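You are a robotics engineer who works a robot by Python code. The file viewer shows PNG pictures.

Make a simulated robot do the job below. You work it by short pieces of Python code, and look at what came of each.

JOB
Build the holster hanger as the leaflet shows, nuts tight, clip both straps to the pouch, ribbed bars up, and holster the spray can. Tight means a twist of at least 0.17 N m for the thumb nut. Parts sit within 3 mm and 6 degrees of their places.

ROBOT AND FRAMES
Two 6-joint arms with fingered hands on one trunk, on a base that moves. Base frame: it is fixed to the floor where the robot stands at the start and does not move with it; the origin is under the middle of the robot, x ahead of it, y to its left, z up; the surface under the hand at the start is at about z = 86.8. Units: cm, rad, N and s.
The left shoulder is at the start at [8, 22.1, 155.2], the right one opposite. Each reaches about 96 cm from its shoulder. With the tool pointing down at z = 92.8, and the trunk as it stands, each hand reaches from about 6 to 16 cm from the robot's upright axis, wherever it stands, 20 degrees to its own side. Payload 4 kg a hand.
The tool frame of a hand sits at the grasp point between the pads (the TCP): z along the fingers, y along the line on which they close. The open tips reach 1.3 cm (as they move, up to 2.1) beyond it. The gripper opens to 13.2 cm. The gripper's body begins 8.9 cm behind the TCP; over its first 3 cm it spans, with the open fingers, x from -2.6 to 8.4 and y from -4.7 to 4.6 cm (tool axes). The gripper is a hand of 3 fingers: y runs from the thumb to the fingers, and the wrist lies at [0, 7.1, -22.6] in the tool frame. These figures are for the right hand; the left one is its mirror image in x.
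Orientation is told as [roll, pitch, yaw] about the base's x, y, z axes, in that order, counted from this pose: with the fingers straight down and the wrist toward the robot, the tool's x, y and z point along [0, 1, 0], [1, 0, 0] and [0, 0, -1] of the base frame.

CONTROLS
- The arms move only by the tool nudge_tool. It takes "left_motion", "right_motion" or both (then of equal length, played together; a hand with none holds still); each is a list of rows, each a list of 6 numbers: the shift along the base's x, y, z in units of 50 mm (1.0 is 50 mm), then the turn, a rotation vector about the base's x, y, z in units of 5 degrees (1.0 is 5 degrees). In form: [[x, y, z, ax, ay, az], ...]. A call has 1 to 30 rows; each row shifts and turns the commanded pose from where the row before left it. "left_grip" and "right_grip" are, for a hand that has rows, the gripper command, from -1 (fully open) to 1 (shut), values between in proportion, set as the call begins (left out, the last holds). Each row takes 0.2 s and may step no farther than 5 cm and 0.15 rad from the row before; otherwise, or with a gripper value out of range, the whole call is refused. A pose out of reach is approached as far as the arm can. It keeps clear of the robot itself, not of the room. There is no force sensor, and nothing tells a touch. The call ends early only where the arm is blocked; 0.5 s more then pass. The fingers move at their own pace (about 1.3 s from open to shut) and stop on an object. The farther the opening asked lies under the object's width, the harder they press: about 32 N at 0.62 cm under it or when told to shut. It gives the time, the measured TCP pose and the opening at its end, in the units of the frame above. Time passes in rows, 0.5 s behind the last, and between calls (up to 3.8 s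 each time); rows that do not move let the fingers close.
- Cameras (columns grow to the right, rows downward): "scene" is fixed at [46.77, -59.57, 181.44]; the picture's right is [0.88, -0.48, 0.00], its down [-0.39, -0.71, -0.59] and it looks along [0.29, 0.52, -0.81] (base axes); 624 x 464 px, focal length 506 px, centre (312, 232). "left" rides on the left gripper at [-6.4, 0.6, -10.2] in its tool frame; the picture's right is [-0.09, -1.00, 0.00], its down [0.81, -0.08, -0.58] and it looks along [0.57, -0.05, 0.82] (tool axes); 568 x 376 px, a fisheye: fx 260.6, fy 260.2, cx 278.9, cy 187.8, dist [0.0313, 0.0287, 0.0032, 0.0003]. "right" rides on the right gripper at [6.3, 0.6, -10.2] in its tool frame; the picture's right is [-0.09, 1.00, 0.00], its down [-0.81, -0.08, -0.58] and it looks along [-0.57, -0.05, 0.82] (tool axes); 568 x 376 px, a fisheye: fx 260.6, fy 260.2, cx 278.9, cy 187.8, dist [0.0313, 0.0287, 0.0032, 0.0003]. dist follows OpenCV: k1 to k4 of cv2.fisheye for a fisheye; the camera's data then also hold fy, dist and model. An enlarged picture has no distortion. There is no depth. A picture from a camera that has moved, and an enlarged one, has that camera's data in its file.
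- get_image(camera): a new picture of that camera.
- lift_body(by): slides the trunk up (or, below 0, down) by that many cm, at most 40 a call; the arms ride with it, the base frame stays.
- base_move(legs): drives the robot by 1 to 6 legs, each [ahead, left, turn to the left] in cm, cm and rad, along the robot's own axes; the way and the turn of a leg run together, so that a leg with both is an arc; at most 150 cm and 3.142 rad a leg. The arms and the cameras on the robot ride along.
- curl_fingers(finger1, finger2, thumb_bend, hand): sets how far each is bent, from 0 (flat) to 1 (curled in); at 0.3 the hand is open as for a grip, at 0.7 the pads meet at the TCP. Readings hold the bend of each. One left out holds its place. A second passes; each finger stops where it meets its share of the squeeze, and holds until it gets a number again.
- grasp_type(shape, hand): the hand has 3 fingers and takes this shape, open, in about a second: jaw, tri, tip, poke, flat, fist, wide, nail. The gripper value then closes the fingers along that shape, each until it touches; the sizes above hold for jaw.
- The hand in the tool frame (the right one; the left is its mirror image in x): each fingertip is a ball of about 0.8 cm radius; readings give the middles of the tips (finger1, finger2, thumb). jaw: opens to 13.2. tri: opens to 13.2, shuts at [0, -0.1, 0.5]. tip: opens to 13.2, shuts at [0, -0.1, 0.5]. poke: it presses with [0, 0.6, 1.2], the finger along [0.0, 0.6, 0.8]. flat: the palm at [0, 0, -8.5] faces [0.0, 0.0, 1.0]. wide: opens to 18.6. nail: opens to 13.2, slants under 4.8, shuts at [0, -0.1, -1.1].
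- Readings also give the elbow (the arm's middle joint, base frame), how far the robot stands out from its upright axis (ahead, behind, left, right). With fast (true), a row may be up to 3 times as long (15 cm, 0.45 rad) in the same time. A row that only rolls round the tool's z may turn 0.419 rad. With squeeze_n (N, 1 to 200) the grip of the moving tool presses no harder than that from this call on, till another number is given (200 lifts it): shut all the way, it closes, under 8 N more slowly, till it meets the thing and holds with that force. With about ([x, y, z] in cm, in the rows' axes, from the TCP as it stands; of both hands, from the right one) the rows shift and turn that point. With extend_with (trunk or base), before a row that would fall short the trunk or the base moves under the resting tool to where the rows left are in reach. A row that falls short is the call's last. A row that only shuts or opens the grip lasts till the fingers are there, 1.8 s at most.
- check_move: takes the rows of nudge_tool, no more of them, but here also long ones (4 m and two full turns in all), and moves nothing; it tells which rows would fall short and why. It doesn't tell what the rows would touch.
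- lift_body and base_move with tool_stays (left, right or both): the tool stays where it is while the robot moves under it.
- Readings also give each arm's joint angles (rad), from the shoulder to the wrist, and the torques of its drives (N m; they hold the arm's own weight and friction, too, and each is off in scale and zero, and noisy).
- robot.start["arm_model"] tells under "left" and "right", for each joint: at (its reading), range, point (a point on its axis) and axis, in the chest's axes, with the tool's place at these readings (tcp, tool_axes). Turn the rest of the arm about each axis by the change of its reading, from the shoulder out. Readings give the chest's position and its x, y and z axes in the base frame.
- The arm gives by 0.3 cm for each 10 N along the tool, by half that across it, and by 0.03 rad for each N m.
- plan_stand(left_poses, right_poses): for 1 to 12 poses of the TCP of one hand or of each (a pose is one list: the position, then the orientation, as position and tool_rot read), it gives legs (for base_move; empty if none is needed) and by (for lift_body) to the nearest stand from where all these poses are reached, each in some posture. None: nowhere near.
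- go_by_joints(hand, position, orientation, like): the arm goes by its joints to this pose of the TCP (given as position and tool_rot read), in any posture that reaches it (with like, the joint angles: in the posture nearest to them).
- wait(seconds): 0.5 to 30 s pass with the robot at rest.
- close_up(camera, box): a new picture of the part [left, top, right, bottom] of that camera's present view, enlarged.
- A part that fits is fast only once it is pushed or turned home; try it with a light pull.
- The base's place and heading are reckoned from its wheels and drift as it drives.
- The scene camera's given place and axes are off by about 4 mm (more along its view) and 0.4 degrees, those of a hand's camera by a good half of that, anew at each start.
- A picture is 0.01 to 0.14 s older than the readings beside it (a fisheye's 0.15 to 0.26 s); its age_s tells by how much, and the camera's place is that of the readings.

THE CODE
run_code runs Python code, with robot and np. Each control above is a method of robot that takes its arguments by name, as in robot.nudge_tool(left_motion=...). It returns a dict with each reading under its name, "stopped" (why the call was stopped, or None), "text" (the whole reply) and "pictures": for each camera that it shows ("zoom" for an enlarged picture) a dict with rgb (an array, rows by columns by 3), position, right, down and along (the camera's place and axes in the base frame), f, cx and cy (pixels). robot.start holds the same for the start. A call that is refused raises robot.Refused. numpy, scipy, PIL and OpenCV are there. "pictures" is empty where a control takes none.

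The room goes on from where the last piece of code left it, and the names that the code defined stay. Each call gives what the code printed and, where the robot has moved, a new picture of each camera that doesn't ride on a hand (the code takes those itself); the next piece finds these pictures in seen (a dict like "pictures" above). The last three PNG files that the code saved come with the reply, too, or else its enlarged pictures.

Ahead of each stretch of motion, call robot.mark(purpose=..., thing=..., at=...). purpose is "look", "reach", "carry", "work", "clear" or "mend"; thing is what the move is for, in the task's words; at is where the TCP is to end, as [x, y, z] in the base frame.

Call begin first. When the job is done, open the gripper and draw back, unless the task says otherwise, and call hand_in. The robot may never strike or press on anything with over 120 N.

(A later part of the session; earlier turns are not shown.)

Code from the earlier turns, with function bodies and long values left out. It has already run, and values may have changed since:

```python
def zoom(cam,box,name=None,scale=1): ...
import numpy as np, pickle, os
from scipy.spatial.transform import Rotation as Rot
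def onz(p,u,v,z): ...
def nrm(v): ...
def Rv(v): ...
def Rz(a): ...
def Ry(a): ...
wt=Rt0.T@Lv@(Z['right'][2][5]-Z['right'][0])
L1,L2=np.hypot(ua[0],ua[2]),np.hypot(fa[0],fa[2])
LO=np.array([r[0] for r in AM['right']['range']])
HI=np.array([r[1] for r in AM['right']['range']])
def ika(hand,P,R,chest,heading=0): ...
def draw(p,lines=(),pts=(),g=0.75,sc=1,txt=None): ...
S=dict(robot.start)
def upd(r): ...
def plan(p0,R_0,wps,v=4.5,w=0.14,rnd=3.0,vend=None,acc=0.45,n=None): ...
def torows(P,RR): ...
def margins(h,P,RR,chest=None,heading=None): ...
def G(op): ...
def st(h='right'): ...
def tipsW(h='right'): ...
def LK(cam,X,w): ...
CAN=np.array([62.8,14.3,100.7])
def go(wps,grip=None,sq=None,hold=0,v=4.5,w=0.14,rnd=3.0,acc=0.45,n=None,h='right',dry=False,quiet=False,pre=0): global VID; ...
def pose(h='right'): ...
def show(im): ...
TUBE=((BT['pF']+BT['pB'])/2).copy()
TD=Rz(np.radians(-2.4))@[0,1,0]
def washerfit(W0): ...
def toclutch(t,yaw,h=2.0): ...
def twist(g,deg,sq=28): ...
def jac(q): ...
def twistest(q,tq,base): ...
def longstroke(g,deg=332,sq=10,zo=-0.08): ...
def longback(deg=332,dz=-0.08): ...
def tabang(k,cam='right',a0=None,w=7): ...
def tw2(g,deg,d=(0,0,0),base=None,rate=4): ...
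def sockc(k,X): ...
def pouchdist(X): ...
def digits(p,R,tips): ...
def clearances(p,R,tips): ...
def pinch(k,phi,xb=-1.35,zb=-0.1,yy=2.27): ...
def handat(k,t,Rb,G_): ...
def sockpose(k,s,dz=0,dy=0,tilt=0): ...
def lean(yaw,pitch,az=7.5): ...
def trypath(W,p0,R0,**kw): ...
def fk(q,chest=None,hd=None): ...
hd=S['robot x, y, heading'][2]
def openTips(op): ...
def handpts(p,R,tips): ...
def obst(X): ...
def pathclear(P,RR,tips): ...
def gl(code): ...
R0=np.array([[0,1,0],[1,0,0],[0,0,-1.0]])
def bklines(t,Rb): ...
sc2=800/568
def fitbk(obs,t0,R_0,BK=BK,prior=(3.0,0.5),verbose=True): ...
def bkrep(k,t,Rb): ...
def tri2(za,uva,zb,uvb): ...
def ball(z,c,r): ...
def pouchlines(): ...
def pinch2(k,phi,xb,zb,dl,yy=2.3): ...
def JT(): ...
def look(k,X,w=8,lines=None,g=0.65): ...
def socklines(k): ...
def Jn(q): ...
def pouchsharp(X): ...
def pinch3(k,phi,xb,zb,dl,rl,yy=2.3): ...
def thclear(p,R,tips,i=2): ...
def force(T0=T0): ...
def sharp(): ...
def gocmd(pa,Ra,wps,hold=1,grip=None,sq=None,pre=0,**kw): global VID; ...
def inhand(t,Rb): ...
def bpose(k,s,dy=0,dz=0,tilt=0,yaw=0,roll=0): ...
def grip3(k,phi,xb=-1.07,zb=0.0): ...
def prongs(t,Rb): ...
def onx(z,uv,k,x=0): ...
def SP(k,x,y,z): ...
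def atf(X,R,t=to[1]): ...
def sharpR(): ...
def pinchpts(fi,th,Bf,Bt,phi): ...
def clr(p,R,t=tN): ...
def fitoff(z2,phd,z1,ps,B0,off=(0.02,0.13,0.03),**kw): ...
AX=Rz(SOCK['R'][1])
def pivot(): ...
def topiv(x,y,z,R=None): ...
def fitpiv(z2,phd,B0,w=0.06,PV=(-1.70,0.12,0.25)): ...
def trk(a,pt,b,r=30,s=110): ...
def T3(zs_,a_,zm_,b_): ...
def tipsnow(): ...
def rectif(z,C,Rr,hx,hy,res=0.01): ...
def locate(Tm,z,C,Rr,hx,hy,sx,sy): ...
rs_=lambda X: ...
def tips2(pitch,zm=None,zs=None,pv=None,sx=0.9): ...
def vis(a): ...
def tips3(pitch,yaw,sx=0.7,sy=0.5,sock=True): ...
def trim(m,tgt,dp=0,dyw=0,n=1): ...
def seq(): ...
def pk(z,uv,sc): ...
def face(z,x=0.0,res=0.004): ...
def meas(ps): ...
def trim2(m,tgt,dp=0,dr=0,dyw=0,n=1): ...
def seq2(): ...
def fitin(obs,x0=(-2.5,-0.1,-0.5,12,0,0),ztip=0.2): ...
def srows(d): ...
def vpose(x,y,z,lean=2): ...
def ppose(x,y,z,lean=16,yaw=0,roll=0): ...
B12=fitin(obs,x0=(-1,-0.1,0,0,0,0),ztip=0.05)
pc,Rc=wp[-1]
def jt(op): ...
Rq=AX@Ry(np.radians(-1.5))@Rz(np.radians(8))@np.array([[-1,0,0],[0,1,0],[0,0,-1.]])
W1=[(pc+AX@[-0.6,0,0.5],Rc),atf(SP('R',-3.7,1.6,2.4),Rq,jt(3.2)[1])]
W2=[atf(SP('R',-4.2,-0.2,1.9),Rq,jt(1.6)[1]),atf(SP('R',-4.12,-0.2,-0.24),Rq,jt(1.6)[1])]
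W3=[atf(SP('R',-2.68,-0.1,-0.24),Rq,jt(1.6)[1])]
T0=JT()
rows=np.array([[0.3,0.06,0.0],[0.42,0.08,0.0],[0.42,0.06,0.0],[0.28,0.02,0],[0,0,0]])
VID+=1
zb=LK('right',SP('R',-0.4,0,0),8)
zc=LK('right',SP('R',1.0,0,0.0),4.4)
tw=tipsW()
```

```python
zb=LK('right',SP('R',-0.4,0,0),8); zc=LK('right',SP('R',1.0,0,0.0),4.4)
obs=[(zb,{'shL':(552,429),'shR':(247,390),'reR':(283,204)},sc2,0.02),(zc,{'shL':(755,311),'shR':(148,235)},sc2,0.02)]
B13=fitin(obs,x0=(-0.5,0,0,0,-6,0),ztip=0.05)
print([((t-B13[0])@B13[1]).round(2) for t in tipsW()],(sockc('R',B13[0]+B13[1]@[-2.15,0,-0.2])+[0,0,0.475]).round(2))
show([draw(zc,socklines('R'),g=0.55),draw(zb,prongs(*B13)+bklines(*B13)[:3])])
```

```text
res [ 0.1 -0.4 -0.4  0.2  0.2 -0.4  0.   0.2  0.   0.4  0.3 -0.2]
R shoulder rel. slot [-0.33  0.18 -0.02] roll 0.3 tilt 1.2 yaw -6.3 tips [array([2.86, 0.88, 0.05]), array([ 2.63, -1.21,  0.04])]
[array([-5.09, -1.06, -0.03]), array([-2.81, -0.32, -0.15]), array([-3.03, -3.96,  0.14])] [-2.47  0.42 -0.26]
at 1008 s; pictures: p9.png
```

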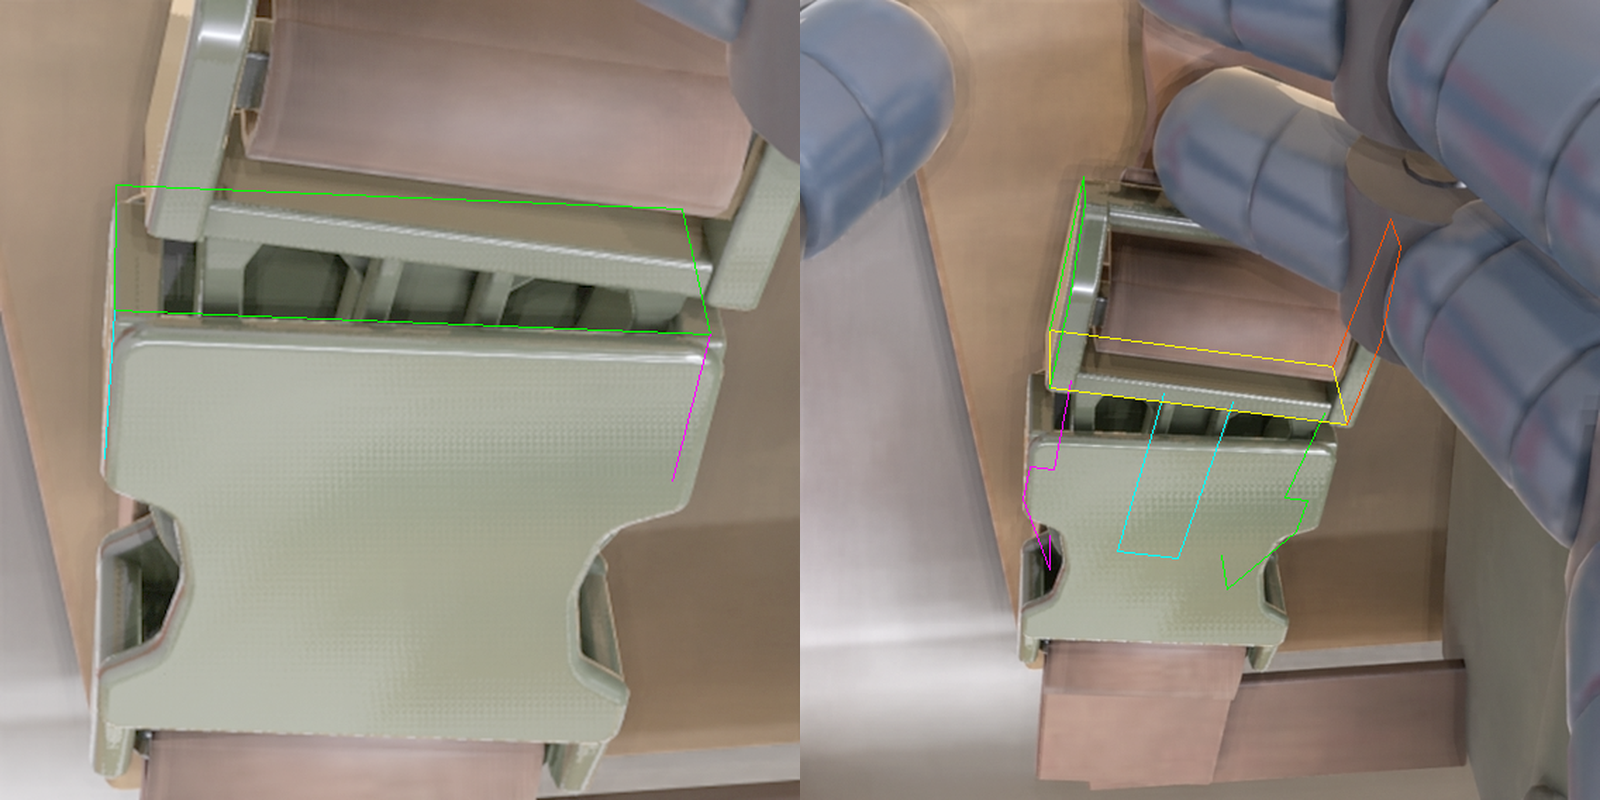

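```python
rows=np.array([[-0.03,-0.2,0.0],[0.02,-0.22,0.0],[0.1,-0.08,0.0],[0.08,0,0],[0,0,0]])
upd(robot.nudge_tool(right_motion=srows(rows))); VID+=1; st(); print(JT(),(force(T0)[0]@AX).round(1))
zb=LK('right',SP('R',-0.4,0,0),8); zc=LK('right',SP('R',1.0,0,0.0),4.4); tw=tipsW()
show([draw(zb),draw(zc,g=0.55)]); print([ (sockc('R',t)+[0,0,0.475]).round(2) for t in tw])
```

```text
t=1009.0 [ 77.011 -45.982  89.941] rpy [-0.97  0.   85.71] open 1.62 tips [[1.22, 1.59, 0.47], [-1.18, 1.69, 0.54], [-0.04, -1.74, 0.3]] bend [0.65, 0.64, 0.65] chest [14.42, 11.24, 153.32]
[-1.88 20.51 -0.68  6.1   0.42  2.8   0.98] [-15.1   4.2   9.6]
[array([-5.33, -0.68, -0.07]), array([-2.96, -0.24, -0.1 ]), array([-3.61, -3.8 ,  0.12])]
at 1009 s; pictures: scene, p10.png
```

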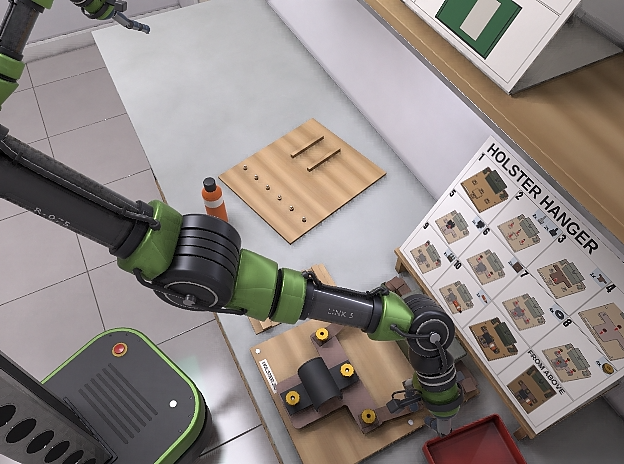

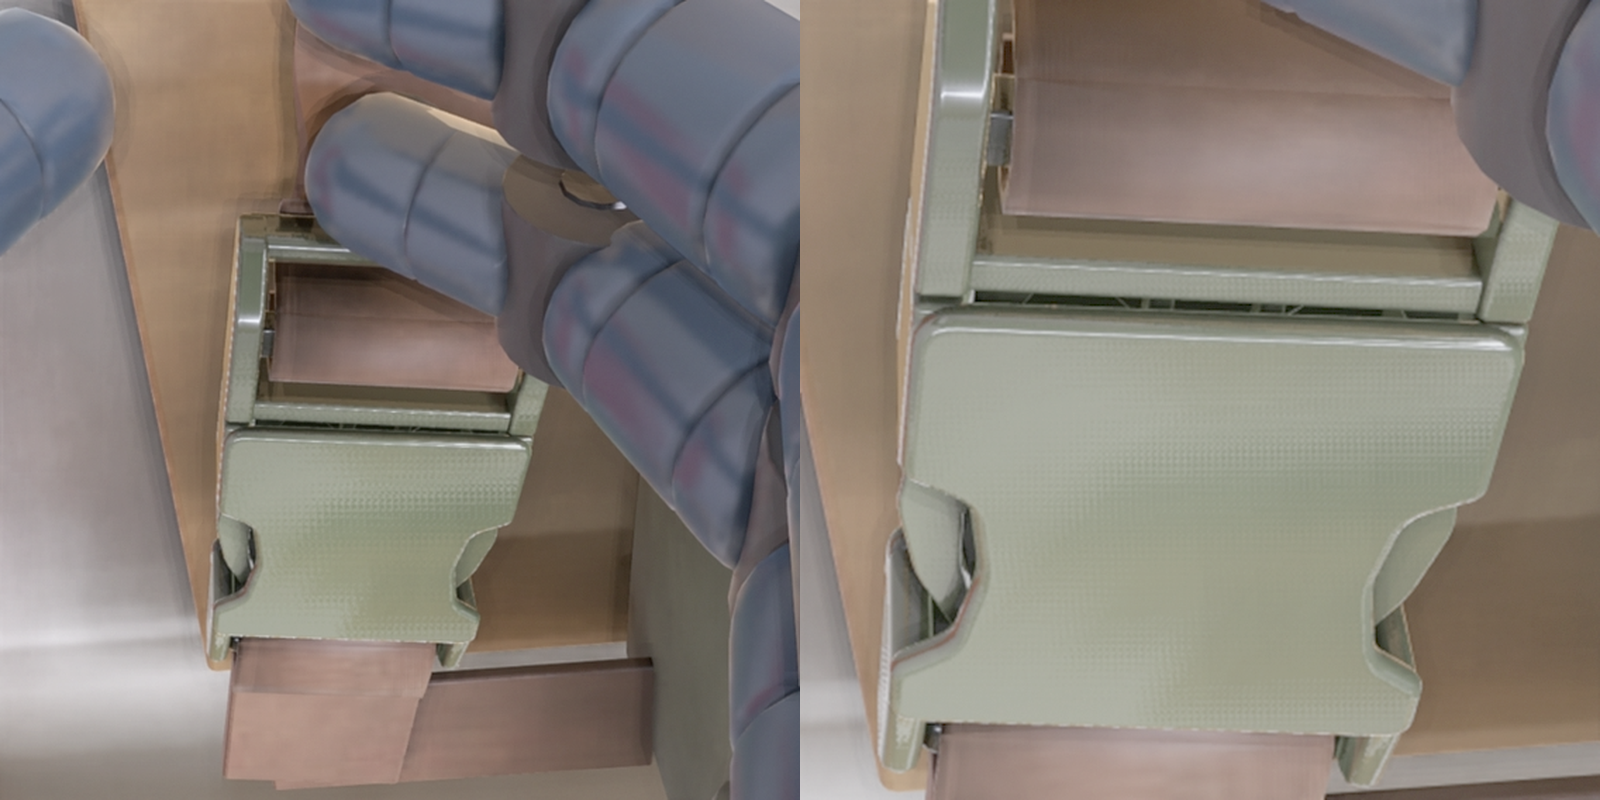

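```python
print(LO,HI,L1,L2,wt,CAN,TUBE,TD); print(S['right_joint_angles'] if 'right_joint_angles' in S else [k for k in S])
za=LK('scene',[62.8,14.3,93],20); zb=LK('scene',[63,-36,90],22)
show([draw(za),draw(zb)])
z1=zoom('scene',[435,270,495,325]); z2=zoom('scene',[460,305,520,365]); z3=zoom('scene',[500,365,565,420])
show([draw(z1),draw(z2),draw(z3)])
```

```text
[-1.867 -1.152  0.     0.035 -2.862 -2.007 -3.002] [1.867 2.164 0.    2.566 2.862 2.007 3.002] 37.6902772354567 34.40356822316607 [ -0.      7.068 -22.567] [ 62.8  14.3 100.7] [ 63.16  -32.846  90.82 ] [0.042 0.999 0.   ]
['stopped', 'text', 'time_s', 'left_position', 'left_tool_rot', 'left_opening', 'left_shape', 'left_bend', 'left_fingertips', 'left_joint angles', 'left_joint torques', 'left_elbow', 'right_position', 'right_tool_rot', 'right_opening', 'right_shape', 'right_bend', 'right_fingertips', 'right_joint angles', 'right_joint torques', 'right_elbow', 'trunk travel left (down, up)', 'robot x, y, heading', 'stands out', 'chest position', 'chest axes', 'pictures', 'arm_model', "left joints allow a turn about the tool's z of", "right joints allow a turn about the tool's z of"]
at 1009 s; pictures: p11.png, p0.png
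```

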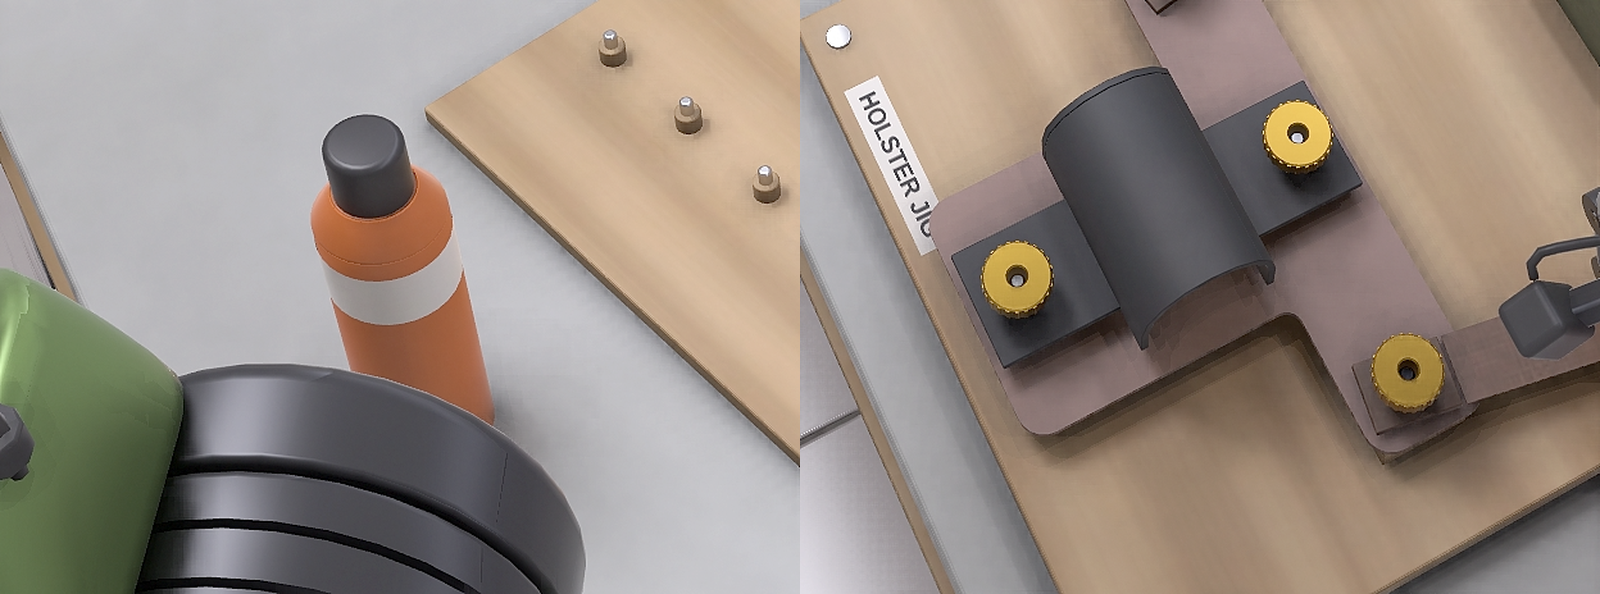

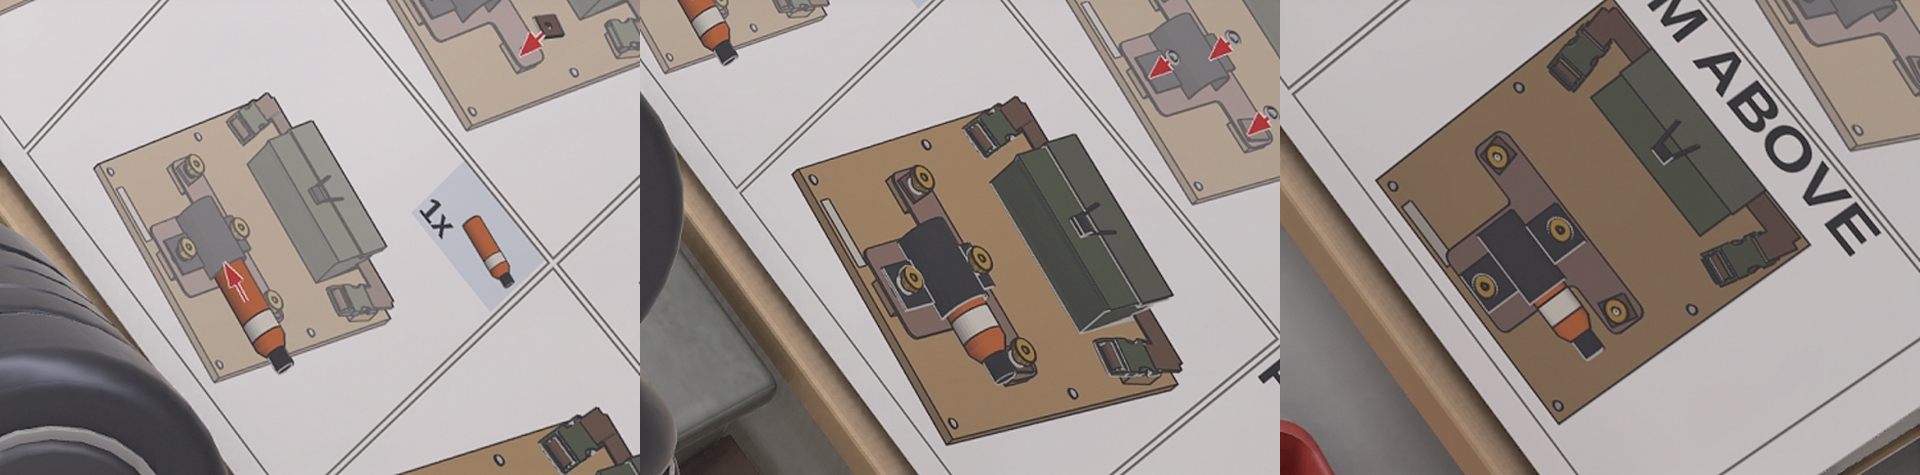

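```python
za=LK('scene',[62.8,14.3,95],13); zb=LK('scene',[63,-33.5,91],11); zc=LK('scene',[78,-54,88],22)
def circ(c,r,ax=(0,0,1),n=40,a0=0,a1_=2*np.pi):
    ax=nrm(np.array(ax,float)); u=nrm(np.cross(ax,[0.0,0.3,1]) if abs(ax[2])<0.9 else np.array([1.0,0,0])); w_=np.cross(ax,u); t=np.linspace(a0,a1_,n)
    return np.array(c)+r*(np.outer(np.cos(t),u)+np.outer(np.sin(t),w_))
cc=np.array([62.8,14.3,86.15])
I1=draw(za,[circ(cc+[0,0,h],r) for h,r in ((0,2.1),(8,2.1),(10,2.1),(11,2.1),(12.2,1.4),(14.45,1.25))],sc=2)
I2=draw(zb,[circ(TUBE+TD*a,r,TD) for a,r in ((-3.8,2.65),(-3.8,2.35),(4.3,2.65),(3.9,2.65))],sc=2)
show(I1); show(I2); show(draw(zc,sc=2))
```

```text
at 1009 s; pictures: p1.png, p2.png, p3.png
```

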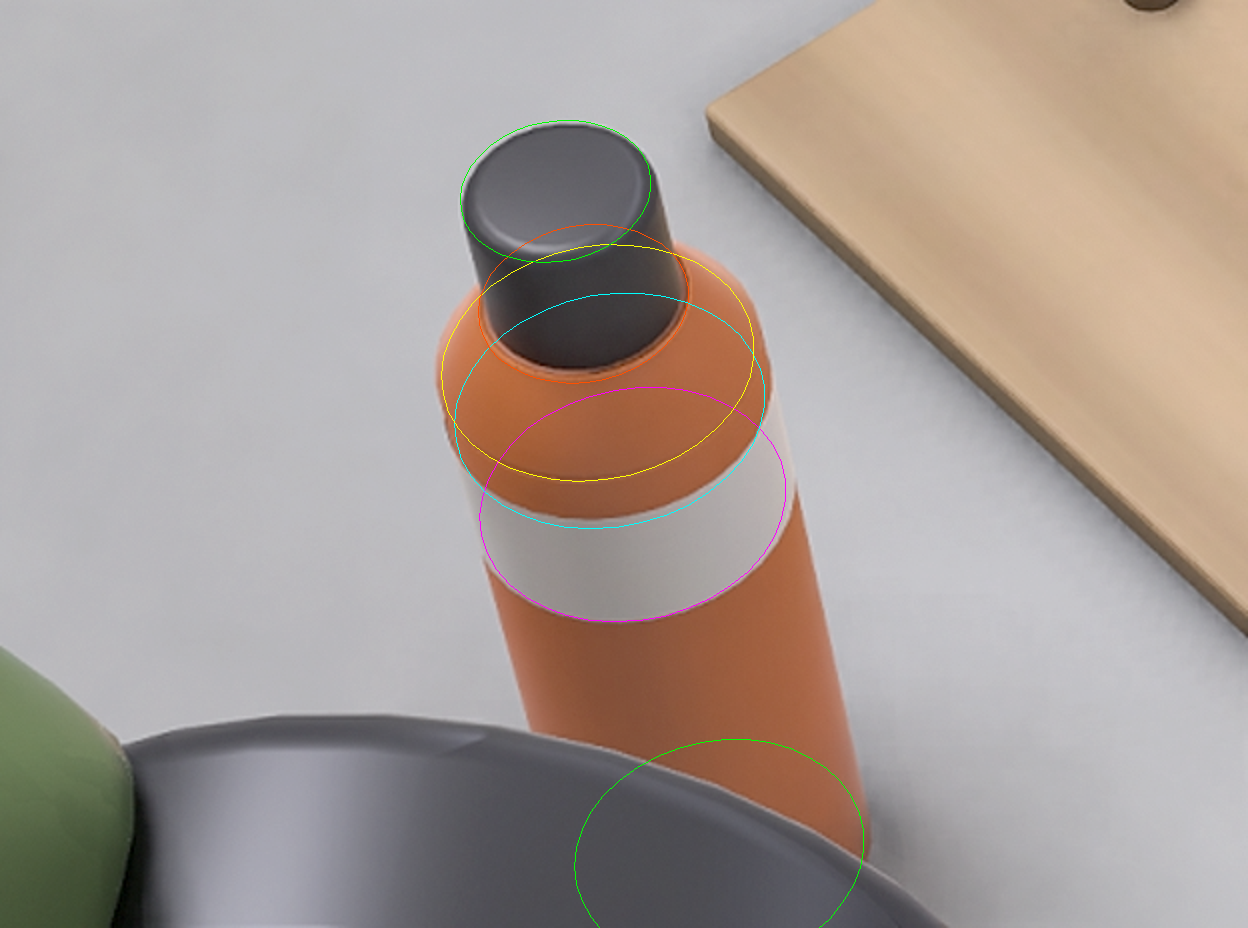

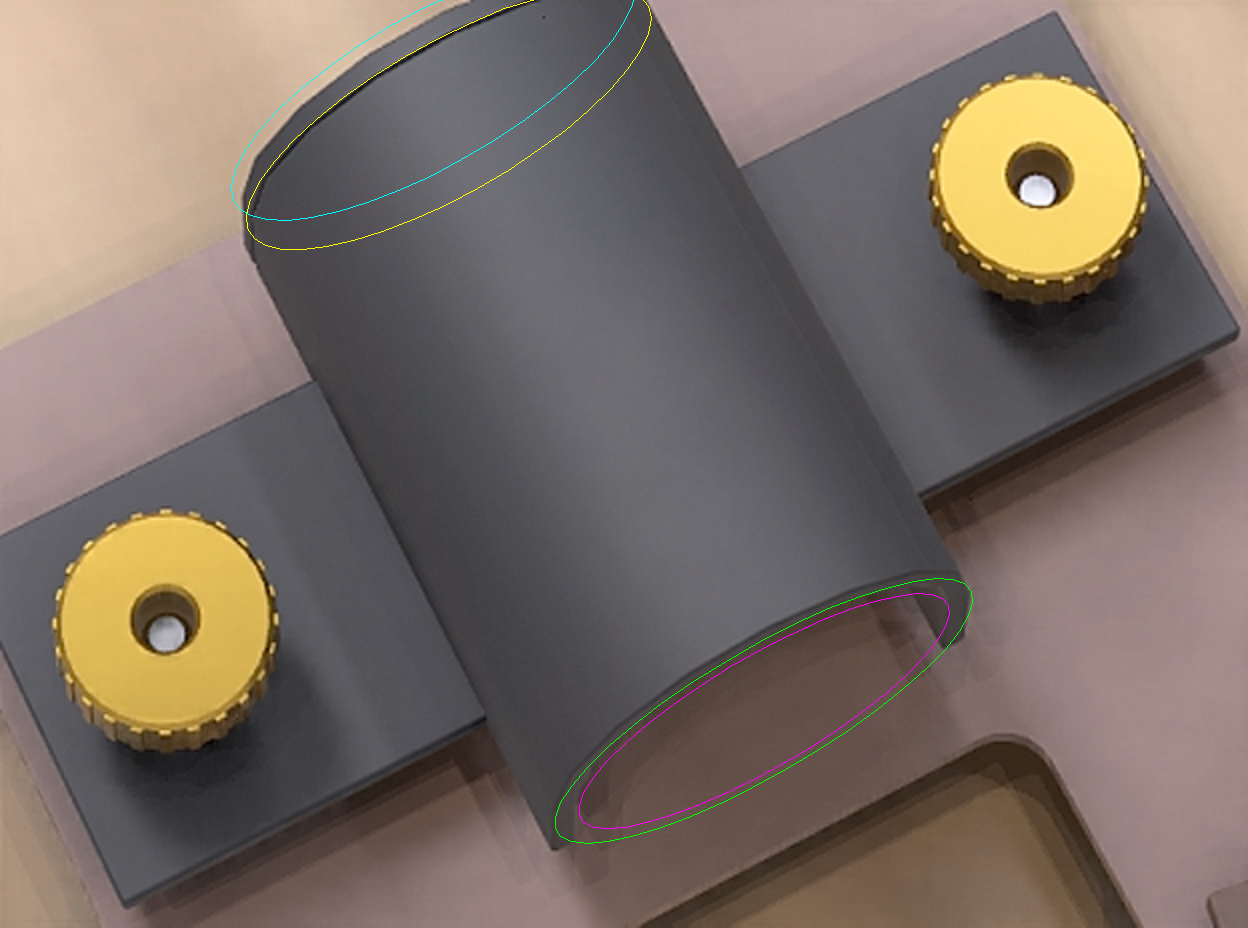

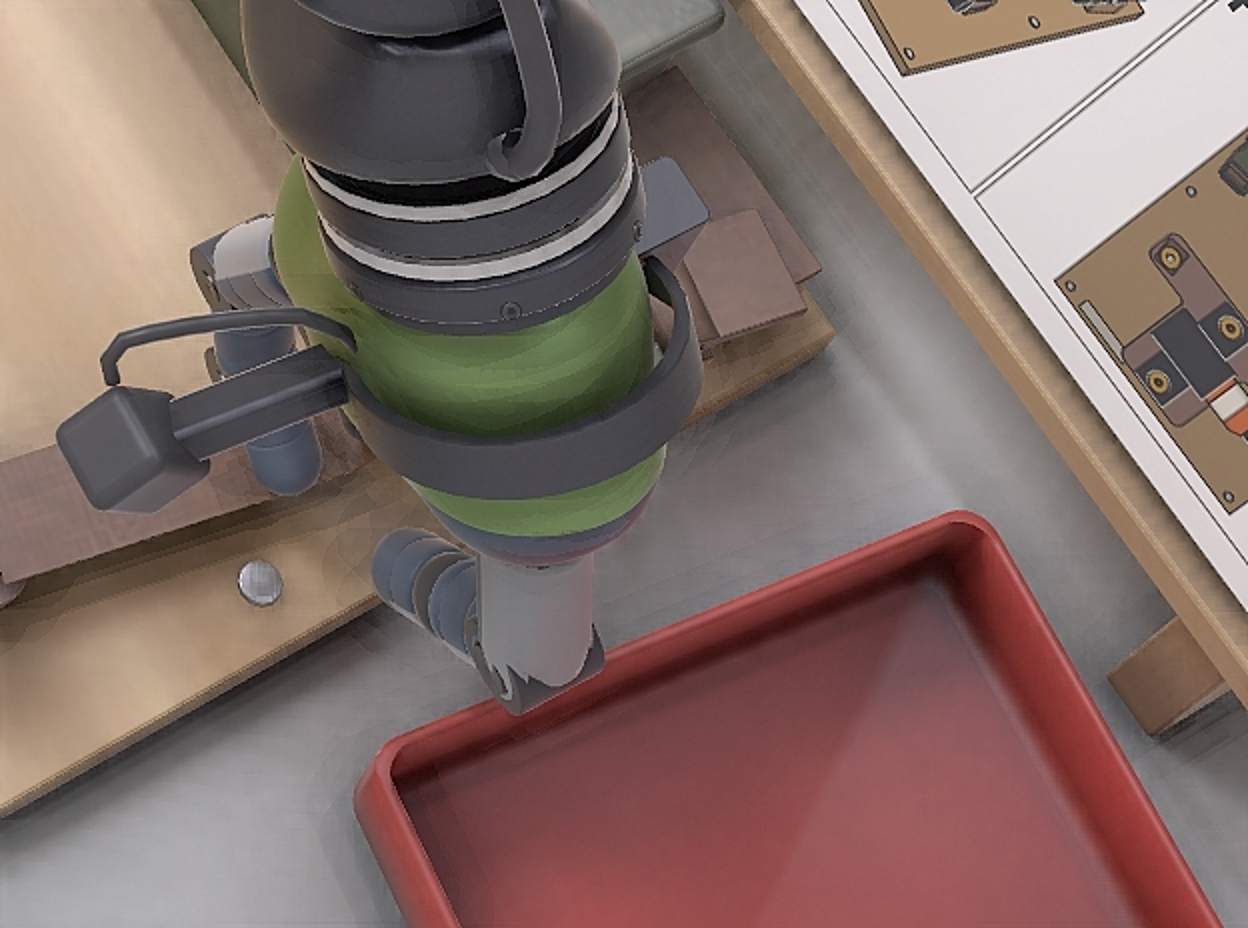

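```python
chest=np.array(S['chest position']); print(S['right_joint angles'],S['right_shape'],S['left_position'],S['left_elbow'],S['robot x, y, heading'],S['stands out'],S['trunk travel left (down, up)'])
print([onz(zc,u/2,v/2,90.0).round(1) for u,v in ((358,790),(965,515),(425,928))] if True else '')
NX=np.array([TD[1],-TD[0],0])
def ghand(beta,opt,h=9.68):
    b=np.radians(beta); z=np.array([np.cos(b),0,-np.sin(b)]); x=opt*np.array([np.sin(b),0,np.cos(b)]); R=np.c_[x,np.cross(z,x),z]
    return np.array([0,0,h])-R@[0,-0.03,0.45],R
def canpick(phi,c=(62.8,14.3,86.15)): return np.array(c,float),Rz(np.radians(phi))
def canin(a,rho,dz=0,dx=0,tilt=0):
    r=np.radians(rho); ez=-TD; ex=np.sin(r)*NX-np.cos(r)*np.array([0,0,1.0]); Rc=Rv(NX*np.radians(tilt))@np.c_[ex,np.cross(ez,ex),ez]
    return np.array([TUBE[0],TUBE[1],90.76+dz])+TD*a+NX*dx,Rc
def hat(C,g): return C[0]+C[1]@g[0],C[1]@g[1]
for opt in (1,-1):
  for beta in (0,15,30,45):
    g=ghand(beta,opt)
    for rho in (18,):
        for a in (-4.6,3.9):
            o=ika('right',*hat(canin(a,rho),g),chest,hd); print('ins',opt,beta,rho,a,[(q.round(2).tolist(),round(m_,2)) for q,m_ in o if m_>-0.1])
    for phi in range(-60,121,30):
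        o=ika('right',*hat(canpick(phi),g),chest,hd); print('   pick',phi,[(q.round(2).tolist(),round(m_,2)) for q,m_ in o if m_>0])
```

```text
[0.929, 0.654, 0.0, 0.627, -0.712, -1.009, -1.768] tri [68.16, 55.56, 120.38] [23.63, 38.33, 117.04] [14.56, 11.42, 0.344] [69.8, 29.0, 29.7, 80.7] [-78.6, 5.4]
[array([ 73.1, -50.7,  90. ]), array([ 87.8, -52.6,  90. ]), array([ 72.7, -53.5,  90. ])]
ins 1 0 18 -4.6 [([1.45, 0.18, 0.0, 1.31, 0.98, -1.1, 1.78], np.float64(0.42)), ([1.45, 0.18, 0.0, 1.31, -2.16, 1.1, -1.36], np.float64(0.42))]
ins 1 0 18 3.9 [([1.34, -0.02, 0.0, 1.55, 0.94, -1.03, 1.89], np.float64(0.53)), ([1.34, -0.02, 0.0, 1.55, -2.21, 1.03, -1.25], np.float64(0.53))]
   pick -60 [([-0.82, 0.33, 0.0, 0.61, -1.61, -1.52, -2.51], np.float64(0.48)), ([-0.82, 0.33, 0.0, 0.61, 1.54, 1.52, 0.63], np.float64(0.48))]
   pick -30 [([-0.85, -0.09, 0.0, 1.15, -1.86, -1.1, -2.57], np.float64(0.43)), ([-0.85, -0.09, 0.0, 1.15, 1.28, 1.1, 0.57], np.float64(0.91))]
   pick 0 [([-0.57, -0.35, 0.0, 1.38, -2.74, -0.58, -1.91], np.float64(0.12)), ([-0.57, -0.35, 0.0, 1.38, 0.4, 0.58, 1.23], np.float64(0.8))]
   pick 30 [([0.14, -0.35, 0.0, 1.38, 1.88, -1.1, -0.62], np.float64(0.8)), ([0.14, -0.35, 0.0, 1.38, -1.26, 1.1, 2.52], np.float64(0.48))]
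   pick 60 [([0.42, -0.09, 0.0, 1.15, 1.45, -1.79, -0.52], np.float64(0.22)), ([0.42, -0.09, 0.0, 1.15, -1.69, 1.79, 2.63], np.float64(0.22))]
   pick 90 []
   pick 120 []
ins 1 15 18 -4.6 [([1.5, 0.36, 0.0, 1.04, 1.07, -1.29, 1.82], np.float64(0.36)), ([1.5, 0.36, 0.0, 1.04, -2.07, 1.29, -1.33], np.float64(0.36))]
ins 1 15 18 3.9 [([1.41, 0.12, 0.0, 1.36, 1.04, -1.26, 1.94], np.float64(0.45)), ([1.41, 0.12, 0.0, 1.36, -2.1, 1.26, -1.2], np.float64(0.45))]
   pick -60 [([-0.8, 0.16, 0.0, 1.07, -1.41, -1.42, -2.65], np.float64(0.35)), ([-0.8, 0.16, 0.0, 1.07, 1.73, 1.42, 0.49], np.float64(0.59))]
   pick -30 [([-0.83, -0.18, 0.0, 1.44, -1.54, -0.95, -2.73], np.float64(0.27)), ([-0.83, -0.18, 0.0, 1.44, 1.6, 0.95, 0.41], np.float64(0.97))]
   pick 0 [([-0.54, -0.43, 0.0, 1.63, -2.35, -0.23, -2.14], np.float64(0.51)), ([-0.54, -0.43, 0.0, 1.63, 0.79, 0.23, 1.0], np.float64(0.72))]
   pick 30 [([0.12, -0.42, 0.0, 1.63, 1.57, -0.99, -0.14], np.float64(0.73))]
   pick 60 [([0.39, -0.17, 0.0, 1.43, 1.3, -1.74, -0.18], np.float64(0.27)), ([0.39, -0.17, 0.0, 1.43, -1.84, 1.74, 2.96], np.float64(0.04))]
   pick 90 []
   pick 120 []
ins 1 30 18 -4.6 [([1.54, 0.65, 0.0, 0.46, 1.16, -1.4, 1.71], np.float64(0.33)), ([1.54, 0.65, 0.0, 0.46, -1.98, 1.4, -1.43], np.float64(0.33))]
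ins 1 30 18 3.9 [([1.46, 0.3, 0.0, 1.05, 1.14, -1.43, 1.95], np.float64(0.41)), ([1.46, 0.3, 0.0, 1.05, -2.0, 1.43, -1.19], np.float64(0.41))]
   pick -60 [([-0.76, 0.06, 0.0, 1.36, -1.2, -1.34, -2.72], np.float64(0.28)), ([-0.76, 0.06, 0.0, 1.36, 1.94, 1.34, 0.42], np.float64(0.67))]
   pick -30 [([-0.75, -0.23, 0.0, 1.66, -1.17, -0.85, -2.95], np.float64(0.05)), ([-0.75, -0.23, 0.0, 1.66, 1.97, 0.85, 0.19], np.float64(0.89))]
   pick 0 [([-0.45, -0.45, 0.0, 1.82, -0.11, -0.19, 2.05], np.float64(0.71))]
   pick 30 [([0.09, -0.42, 0.0, 1.8, 1.23, -1.01, 0.37], np.float64(0.73)), ([0.09, -0.42, 0.0, 1.8, -1.92, 1.01, -2.77], np.float64(0.23))]
   pick 60 [([0.33, -0.19, 0.0, 1.62, 1.15, -1.73, 0.14], np.float64(0.28))]
   pick 90 []
   pick 120 []
ins 1 45 18 -4.6 []
ins 1 45 18 3.9 [([1.49, 0.61, 0.0, 0.43, 1.22, -1.52, 1.81], np.float64(0.38)), ([1.49, 0.61, 0.0, 0.43, -1.92, 1.52, -1.33], np.float64(0.38))]
   pick -60 [([-0.67, -0.01, 0.0, 1.59, -0.96, -1.26, -2.78], np.float64(0.22)), ([-0.67, -0.01, 0.0, 1.59, 2.18, 1.26, 0.36], np.float64(0.68))]
   pick -30 [([-0.62, -0.25, 0.0, 1.82, 2.41, 0.81, -0.08], np.float64(0.45))]
   pick 0 [([-0.33, -0.41, 0.0, 1.93, 0.31, -0.56, 1.77], np.float64(0.63)), ([-0.33, -0.41, 0.0, 1.93, -2.83, 0.56, -1.37], np.float64(0.03))]
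   pick 30 [([0.05, -0.36, 0.0, 1.9, 0.95, -1.16, 0.81], np.float64(0.66)), ([0.05, -0.36, 0.0, 1.9, -2.19, 1.16, -2.33], np.float64(0.66))]
   pick 60 [([0.23, -0.16, 0.0, 1.73, 0.99, -1.77, 0.45], np.float64(0.24)), ([0.23, -0.16, 0.0, 1.73, -2.15, 1.77, -2.69], np.float64(0.24))]
   pick 90 []
   pick 120 []
ins -1 0 18 -4.6 [([1.22, 0.4, 0.0, 1.12, -0.29, -1.78, -0.86], np.float64(0.23)), ([1.22, 0.4, 0.0, 1.12, 2.85, 1.78, 2.28], np.float64(0.01))]
ins -1 0 18 3.9 [([1.1, 0.22, 0.0, 1.38, -0.26, -1.89, -0.76], np.float64(0.12)), ([1.1, 0.22, 0.0, 1.38, 2.88, 1.89, 2.39], np.float64(-0.02))]
   pick -60 []
   pick -30 []
   pick 0 [([-0.86, -0.04, 0.0, 1.1, -1.41, -1.86, 0.53], np.float64(0.15)), ([-0.86, -0.04, 0.0, 1.1, 1.74, 1.86, -2.61], np.float64(0.15))]
   pick 30 [([-0.65, -0.32, 0.0, 1.36, -1.79, -1.22, 0.57], np.float64(0.78)), ([-0.65, -0.32, 0.0, 1.36, 1.35, 1.22, -2.57], np.float64(0.43))]
   pick 60 [([0.05, -0.37, 0.0, 1.39, -0.1, 0.55, -1.48], np.float64(0.78))]
   pick 90 [([0.41, -0.13, 0.0, 1.2, 1.91, -1.02, 2.54], np.float64(0.46)), ([0.41, -0.13, 0.0, 1.2, -1.23, 1.02, -0.6], np.float64(0.98))]
   pick 120 [([0.4, 0.25, 0.0, 0.73, 1.64, -1.47, 2.55], np.float64(0.45)), ([0.4, 0.25, 0.0, 0.73, -1.5, 1.47, -0.59], np.float64(0.54))]
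ins -1 15 18 -4.6 [([1.29, 0.59, 0.0, 0.8, -0.18, -1.79, -1.03], np.float64(0.22)), ([1.29, 0.59, 0.0, 0.8, 2.96, 1.79, 2.11], np.float64(-0.1))]
ins -1 15 18 3.9 [([1.18, 0.35, 0.0, 1.18, -0.15, -1.95, -0.95], np.float64(0.06))]
   pick -60 []
   pick -30 []
   pick 0 [([-0.84, -0.12, 0.0, 1.39, -1.28, -1.81, 0.2], np.float64(0.2)), ([-0.84, -0.12, 0.0, 1.39, 1.87, 1.81, -2.94], np.float64(0.06))]
   pick 30 [([-0.63, -0.39, 0.0, 1.61, -1.51, -1.12, 0.13], np.float64(0.76))]
   pick 60 [([0.02, -0.45, 0.0, 1.64, -0.03, 0.18, -1.71], np.float64(0.7))]
   pick 90 [([0.38, -0.22, 0.0, 1.48, 1.57, -0.86, 2.73], np.float64(0.27)), ([0.38, -0.22, 0.0, 1.48, -1.57, 0.86, -0.41], np.float64(0.93))]
   pick 120 [([0.38, 0.11, 0.0, 1.13, 1.43, -1.36, 2.67], np.float64(0.33)), ([0.38, 0.11, 0.0, 1.13, -1.71, 1.36, -0.47], np.float64(0.64))]
ins -1 30 18 -4.6 []
ins -1 30 18 3.9 [([1.24, 0.54, 0.0, 0.81, -0.06, -1.94, -1.13], np.float64(0.07))]
   pick -60 []
   pick -30 []
   pick 0 [([-0.77, -0.15, 0.0, 1.58, -1.13, -1.8, -0.11], np.float64(0.2))]
   pick 30 [([-0.58, -0.4, 0.0, 1.79, -1.22, -1.14, -0.33], np.float64(0.75)), ([-0.58, -0.4, 0.0, 1.79, 1.92, 1.14, 2.81], np.float64(0.19))]
   pick 60 [([-0.06, -0.46, 0.0, 1.83, -0.56, -0.22, -1.33], np.float64(0.69)), ([-0.06, -0.46, 0.0, 1.83, 2.59, 0.22, 1.81], np.float64(0.28))]
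   pick 90 [([0.29, -0.27, 0.0, 1.69, 1.15, -0.76, 2.99], np.float64(0.01)), ([0.29, -0.27, 0.0, 1.69, -1.99, 0.76, -0.15], np.float64(0.87))]
   pick 120 [([0.33, 0.02, 0.0, 1.41, 1.2, -1.28, 2.75], np.float64(0.25)), ([0.33, 0.02, 0.0, 1.41, -1.94, 1.28, -0.39], np.float64(0.73))]
ins -1 45 18 -4.6 []
ins -1 45 18 3.9 []
   pick -60 []
   pick -30 []
   pick 0 [([-0.67, -0.12, 0.0, 1.7, -0.98, -1.84, -0.4], np.float64(0.17)), ([-0.67, -0.12, 0.0, 1.7, 2.16, 1.84, 2.74], np.float64(0.17))]
   pick 30 [([-0.53, -0.34, 0.0, 1.88, -0.97, -1.26, -0.75], np.float64(0.68)), ([-0.53, -0.34, 0.0, 1.88, 2.17, 1.26, 2.39], np.float64(0.61))]
   pick 60 [([-0.16, -0.41, 0.0, 1.94, -0.49, -0.61, -1.55], np.float64(0.63)), ([-0.16, -0.41, 0.0, 1.94, 2.65, 0.61, 1.59], np.float64(0.21))]
   pick 90 [([0.16, -0.28, 0.0, 1.84, 0.66, -0.74, -2.96], np.float64(0.04)), ([0.16, -0.28, 0.0, 1.84, -2.48, 0.74, 0.18], np.float64(0.38))]
   pick 120 [([0.24, -0.05, 0.0, 1.63, 0.95, -1.2, 2.83], np.float64(0.17)), ([0.24, -0.05, 0.0, 1.63, -2.19, 1.2, -0.31], np.float64(0.67))]
at 1009 s; pictures: none, as the robot has not moved
```

```python
gC=ghand(10,1); p,R=pose()
def q_of(p_,R_): return ika('right',p_,R_,chest,hd)[0][0]
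def jpath(A,B,n=8,bump=0):
    qa,qb=q_of(*A),q_of(*B); out=[]
    for s_ in np.linspace(0,1,n+1)[1:]:
        p_,R_=fk(qa+(qb-qa)*s_,chest,hd); out.append((p_,R_))
    return out
def ang(Ra,Rb): return np.degrees(Rot.from_matrix(Ra@Rb.T).magnitude())
for phi in (15,25,35,45):
    Pk=hat(canpick(phi),gC); Pre=(Pk[0]-Pk[1][:,2]*9,Pk[1]); In=hat(canin(-5,18),gC)
    print(phi,'turns',ang(R,Pk[1]).round(0),ang(Pk[1],In[1]).round(0),q_of(*Pre).round(2),q_of(*Pk).round(2),q_of(*In).round(2))
    up=(p+[-2,1,9],R)
    P,RR=plan(*up,[(Pre[0]+[0,0,5],Pre[1])]); print('  slerp to can',len(P),margins('right',P,RR).min(),np.array([q_of(a_,b_) for a_,b_ in zip(P,RR.as_matrix())])[:,5].max().round(2))
    P,RR=plan(Pk[0]+[0,0,8],Pk[1],[(In[0]+[0,0,10],In[1])]); print('  slerp to holster',len(P),margins('right',P,RR).min(),np.array([q_of(a_,b_) for a_,b_ in zip(P,RR.as_matrix())])[:,5].max().round(2))
```

```text
15 turns 165.0 120.0 [-0.53 -0.65  0.    1.72  2.88 -0.38 -1.23] [-0.21 -0.45  0.    1.58  2.17 -0.5  -0.6 ] [ 1.49  0.3   0.    1.13  1.04 -1.23  1.8 ]
  slerp to can 24 -0.24 -0.27
  slerp to holster 18 0.38 -0.42
25 turns 158.0 126.0 [ 0.16 -0.65  0.    1.72  1.76 -0.97 -0.41] [ 0.03 -0.43  0.    1.57  1.79 -0.84 -0.35] [ 1.49  0.3   0.    1.13  1.04 -1.23  1.8 ]
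  slerp to can 23 -0.29 -0.95
  slerp to holster 19 0.38 -0.82
35 turns 150.0 132.0 [ 0.55 -0.56  0.    1.69  1.47 -1.47 -0.32] [ 0.21 -0.37  0.    1.53  1.6  -1.17 -0.28] [ 1.49  0.3   0.    1.13  1.04 -1.23  1.8 ]
  slerp to can 22 -0.35 -1.31
  slerp to holster 20 0.38 -1.17
45 turns 143.0 138.0 [ 0.69 -0.44  0.    1.62  1.34 -1.76 -0.31] [ 0.33 -0.29  0.    1.47  1.48 -1.43 -0.26] [ 1.49  0.3   0.    1.13  1.04 -1.23  1.8 ]
  slerp to can 21 -0.39 -1.31
  slerp to holster 20 0.29 -1.4
at 1009 s; pictures: none, as the robot has not moved
```

```python
PHI=25; Pk=hat(canpick(PHI,(62.85,14.2,86.15)),gC); Pre=(Pk[0]-Pk[1][:,2]*6.5,Pk[1]); Pre2=(Pk[0]-Pk[1][:,2]*11+[0,0,1.5],Pk[1])
up0=(p+AX@[-0.9,0,0.3],R); up=(p+AX@[-4,1.5,7.5],R)
JP=jpath(up,Pre2,8)
for p_,R_ in JP: print(p_.round(1),Rot.from_matrix(R_@R0.T).as_euler('xyz',degrees=True).round(0),(p_+R_@wt).round(0))
wps=[up0,up]+JP+[Pre]
P,RR,mg=go(wps,v=4.8,w=0.145,rnd=[0.4]+[3]*9,acc=0.6,dry=True); print(mg)
def handpts(p_,R_,op=7.5):
    t=jt(op); o=[(p_+R_@x,0.9) for x in t]+[(p_+R_@(x+[0,s_*2.3,-4.5]),1.3) for x,s_ in zip(t,(1,1,-1))]
    return o+[(p_+R_@[0,0,-11],4.8),(p_+R_@[7,0.6,-10.5],2.0),(p_+R_@[0,3,-17],5.5),(p_+R_@wt,7)]
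for p_,R_ in zip(P,RR.as_matrix()):
    hp=handpts(p_,R_); print(p_.round(1),'low %.1f'%min(x[2]-r_ for x,r_ in hp),'can %.1f'%min(np.hypot(max(0,np.hypot(*(x[:2]-CAN[:2]))-2.2),max(0,x[2]-100.6))-r_ for x,r_ in hp))
```

```text
[ 76.3 -31.1  92. ] [-12. -17.  84.] [ 72. -30. 115.]
[ 76.8 -18.9  89.6] [-19. -36.  80.] [ 68. -24. 111.]
[75.1 -8.3 89.7] [-18. -56.  71.] [ 64. -19. 108.]
[71.9 -0.1 91.3] [ 11. -71.  36.] [ 59. -15. 105.]
[67.7  5.3 93.7] [ 69. -66. -29.] [ 54. -11. 103.]
[62.9  8.4 96. ] [ 85. -46. -51.] [ 48.  -8. 103.]
[57.9  9.5 97.9] [ 85. -23. -59.] [ 41.  -7. 103.]
[52.6  9.4 99.3] [ 80.   0. -65.] [ 35.  -6. 103.]
rows 26 margin 0.47 can 0.7 right hand would fall short: row 19, 20, 21, 22, 23, 24 (row 19: the arm would meet the robot's body; short by 1.5 cm and 0.105 rad; another posture of the arm reaches the last pose; with extend_with the robot looks for a place from which the rows are in reach)
[0.55 0.77 0.76 0.69 0.69 0.72 0.72 0.73 0.76 0.76 0.78 0.79 0.8  0.82 0.83 0.84 0.85 0.81 0.75 0.7  0.66 0.61 0.56 0.51 0.47 0.51 0.56]
[ 77.  -46.   89.9] low 88.5 can 47.2
[ 75.7 -45.5  91.3] low 89.9 can 46.8
[ 74.2 -44.2  95.4] low 93.9 can 46.4
[ 74.2 -40.5  96.1] low 94.4 can 44.6
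[ 75.1 -36.2  94.2] low 92.1 can 41.9
[ 76.1 -31.8  92.4] low 89.8 can 38.6
[ 76.4 -27.2  91.2] low 88.1 can 34.9
[ 76.6 -22.6  90.3] low 86.7 can 31.1
[ 76.5 -18.   89.7] low 85.6 can 27.4
[ 76.  -13.9  89.6] low 85.1 can 24.2
[75.3 -9.8 89.7] low 84.8 can 21.0
[74.3 -6.4 90.1] low 84.8 can 18.0
[73.1 -3.3 90.7] low 84.7 can 15.3
[71.8 -0.3 91.4] low 84.8 can 12.7
[70.4  1.8 92.2] low 85.3 can 10.8
[68.8  3.8 93. ] low 86.0 can 7.9
[67.2  5.4 93.9] low 86.9 can 5.1
[65.6  6.6 94.7] low 87.9 can 2.8
[63.9  7.6 95.5] low 89.1 can 1.2
[62.2  8.4 96.2] low 90.4 can 0.7
[60.5  8.9 96.9] low 91.8 can 1.5
[58.8  9.2 97.5] low 93.3 can 2.9
[57.1  9.4 98.1] low 94.3 can 4.5
[55.4  9.5 98.6] low 95.1 can 6.1
[54.1  9.5 98.9] low 95.8 can 7.3
[55.  10.5 98. ] low 94.9 can 6.2
[56.7 11.3 97. ] low 94.0 can 4.6
at 1009 s; pictures: scene
```

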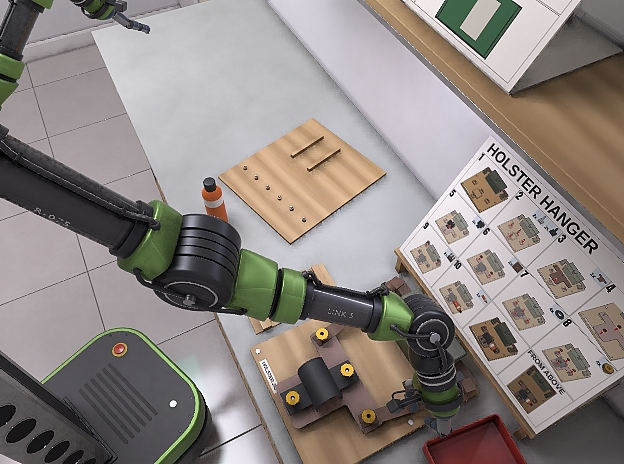

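```python
def chk(P,RR):
    rows=torows(P,RR); return robot.check_move(right_motion=rows[:30].tolist())['text'].split('\n')[0]
def route(A,B,zb=0,n=8):
    JP=jpath(A,B,n); s_=np.linspace(0,1,n+1)[1:]
    return [(A[0]+(B[0]-A[0])*t+[0,0,zb*np.sin(np.pi*t)],R_) for t,(p_,R_) in zip(s_,JP)]
up=(p+AX@[-4,1.5,8],R)
for beta in (10,20):
  for phi in (25,35,45):
    g=ghand(beta,1); Pk=hat(canpick(phi,(62.85,14.2,86.15)),g); Pre=(Pk[0]+[0,0,8.5]-Pk[1][:,2]*1.0,Pk[1])
    wps=[up0,up]+route(up,Pre,5)+[Pk]
    P,RR=plan(p,R,wps,v=4.8,w=0.145,rnd=[0.4]+[3]*9,acc=0.6); mg=margins('right',P,RR)
    print(beta,phi,len(P)-1,mg.min(),chk(P,RR)[:200])
```

```text
10 25 28 0.4 right hand would fall short: row 18, 19, 20, 21, 22, 23, 24, 25, 26 (row 18: the arm would meet the robot's body; short by 0.5 cm and 0.035 rad; another posture of the arm reaches the last pose; with 
10 35 27 0.26 right hand would fall short: row 19, 20, 21, 22, 23, 24 (row 19: the arm would meet the robot's body; short by 0.3 cm and 0.017 rad; another posture of the arm reaches the last pose; with extend_with 
10 45 26 0.13 every row is in reach
20 25 28 0.48 right hand would fall short: row 17, 18, 19, 20, 21, 22, 23, 24, 25, 26 (row 17: the arm would meet the robot's body; short by 2.1 cm and 0.122 rad; another posture of the arm reaches the last pose; w
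20 35 27 0.33 right hand would fall short: row 18, 19, 20, 21, 22, 23 (row 18: the arm would meet the robot's body; short by 1.4 cm and 0.07 rad; another posture of the arm reaches the last pose; with extend_with t
20 45 26 0.19 every row is in reach
at 1009 s; pictures: scene
```

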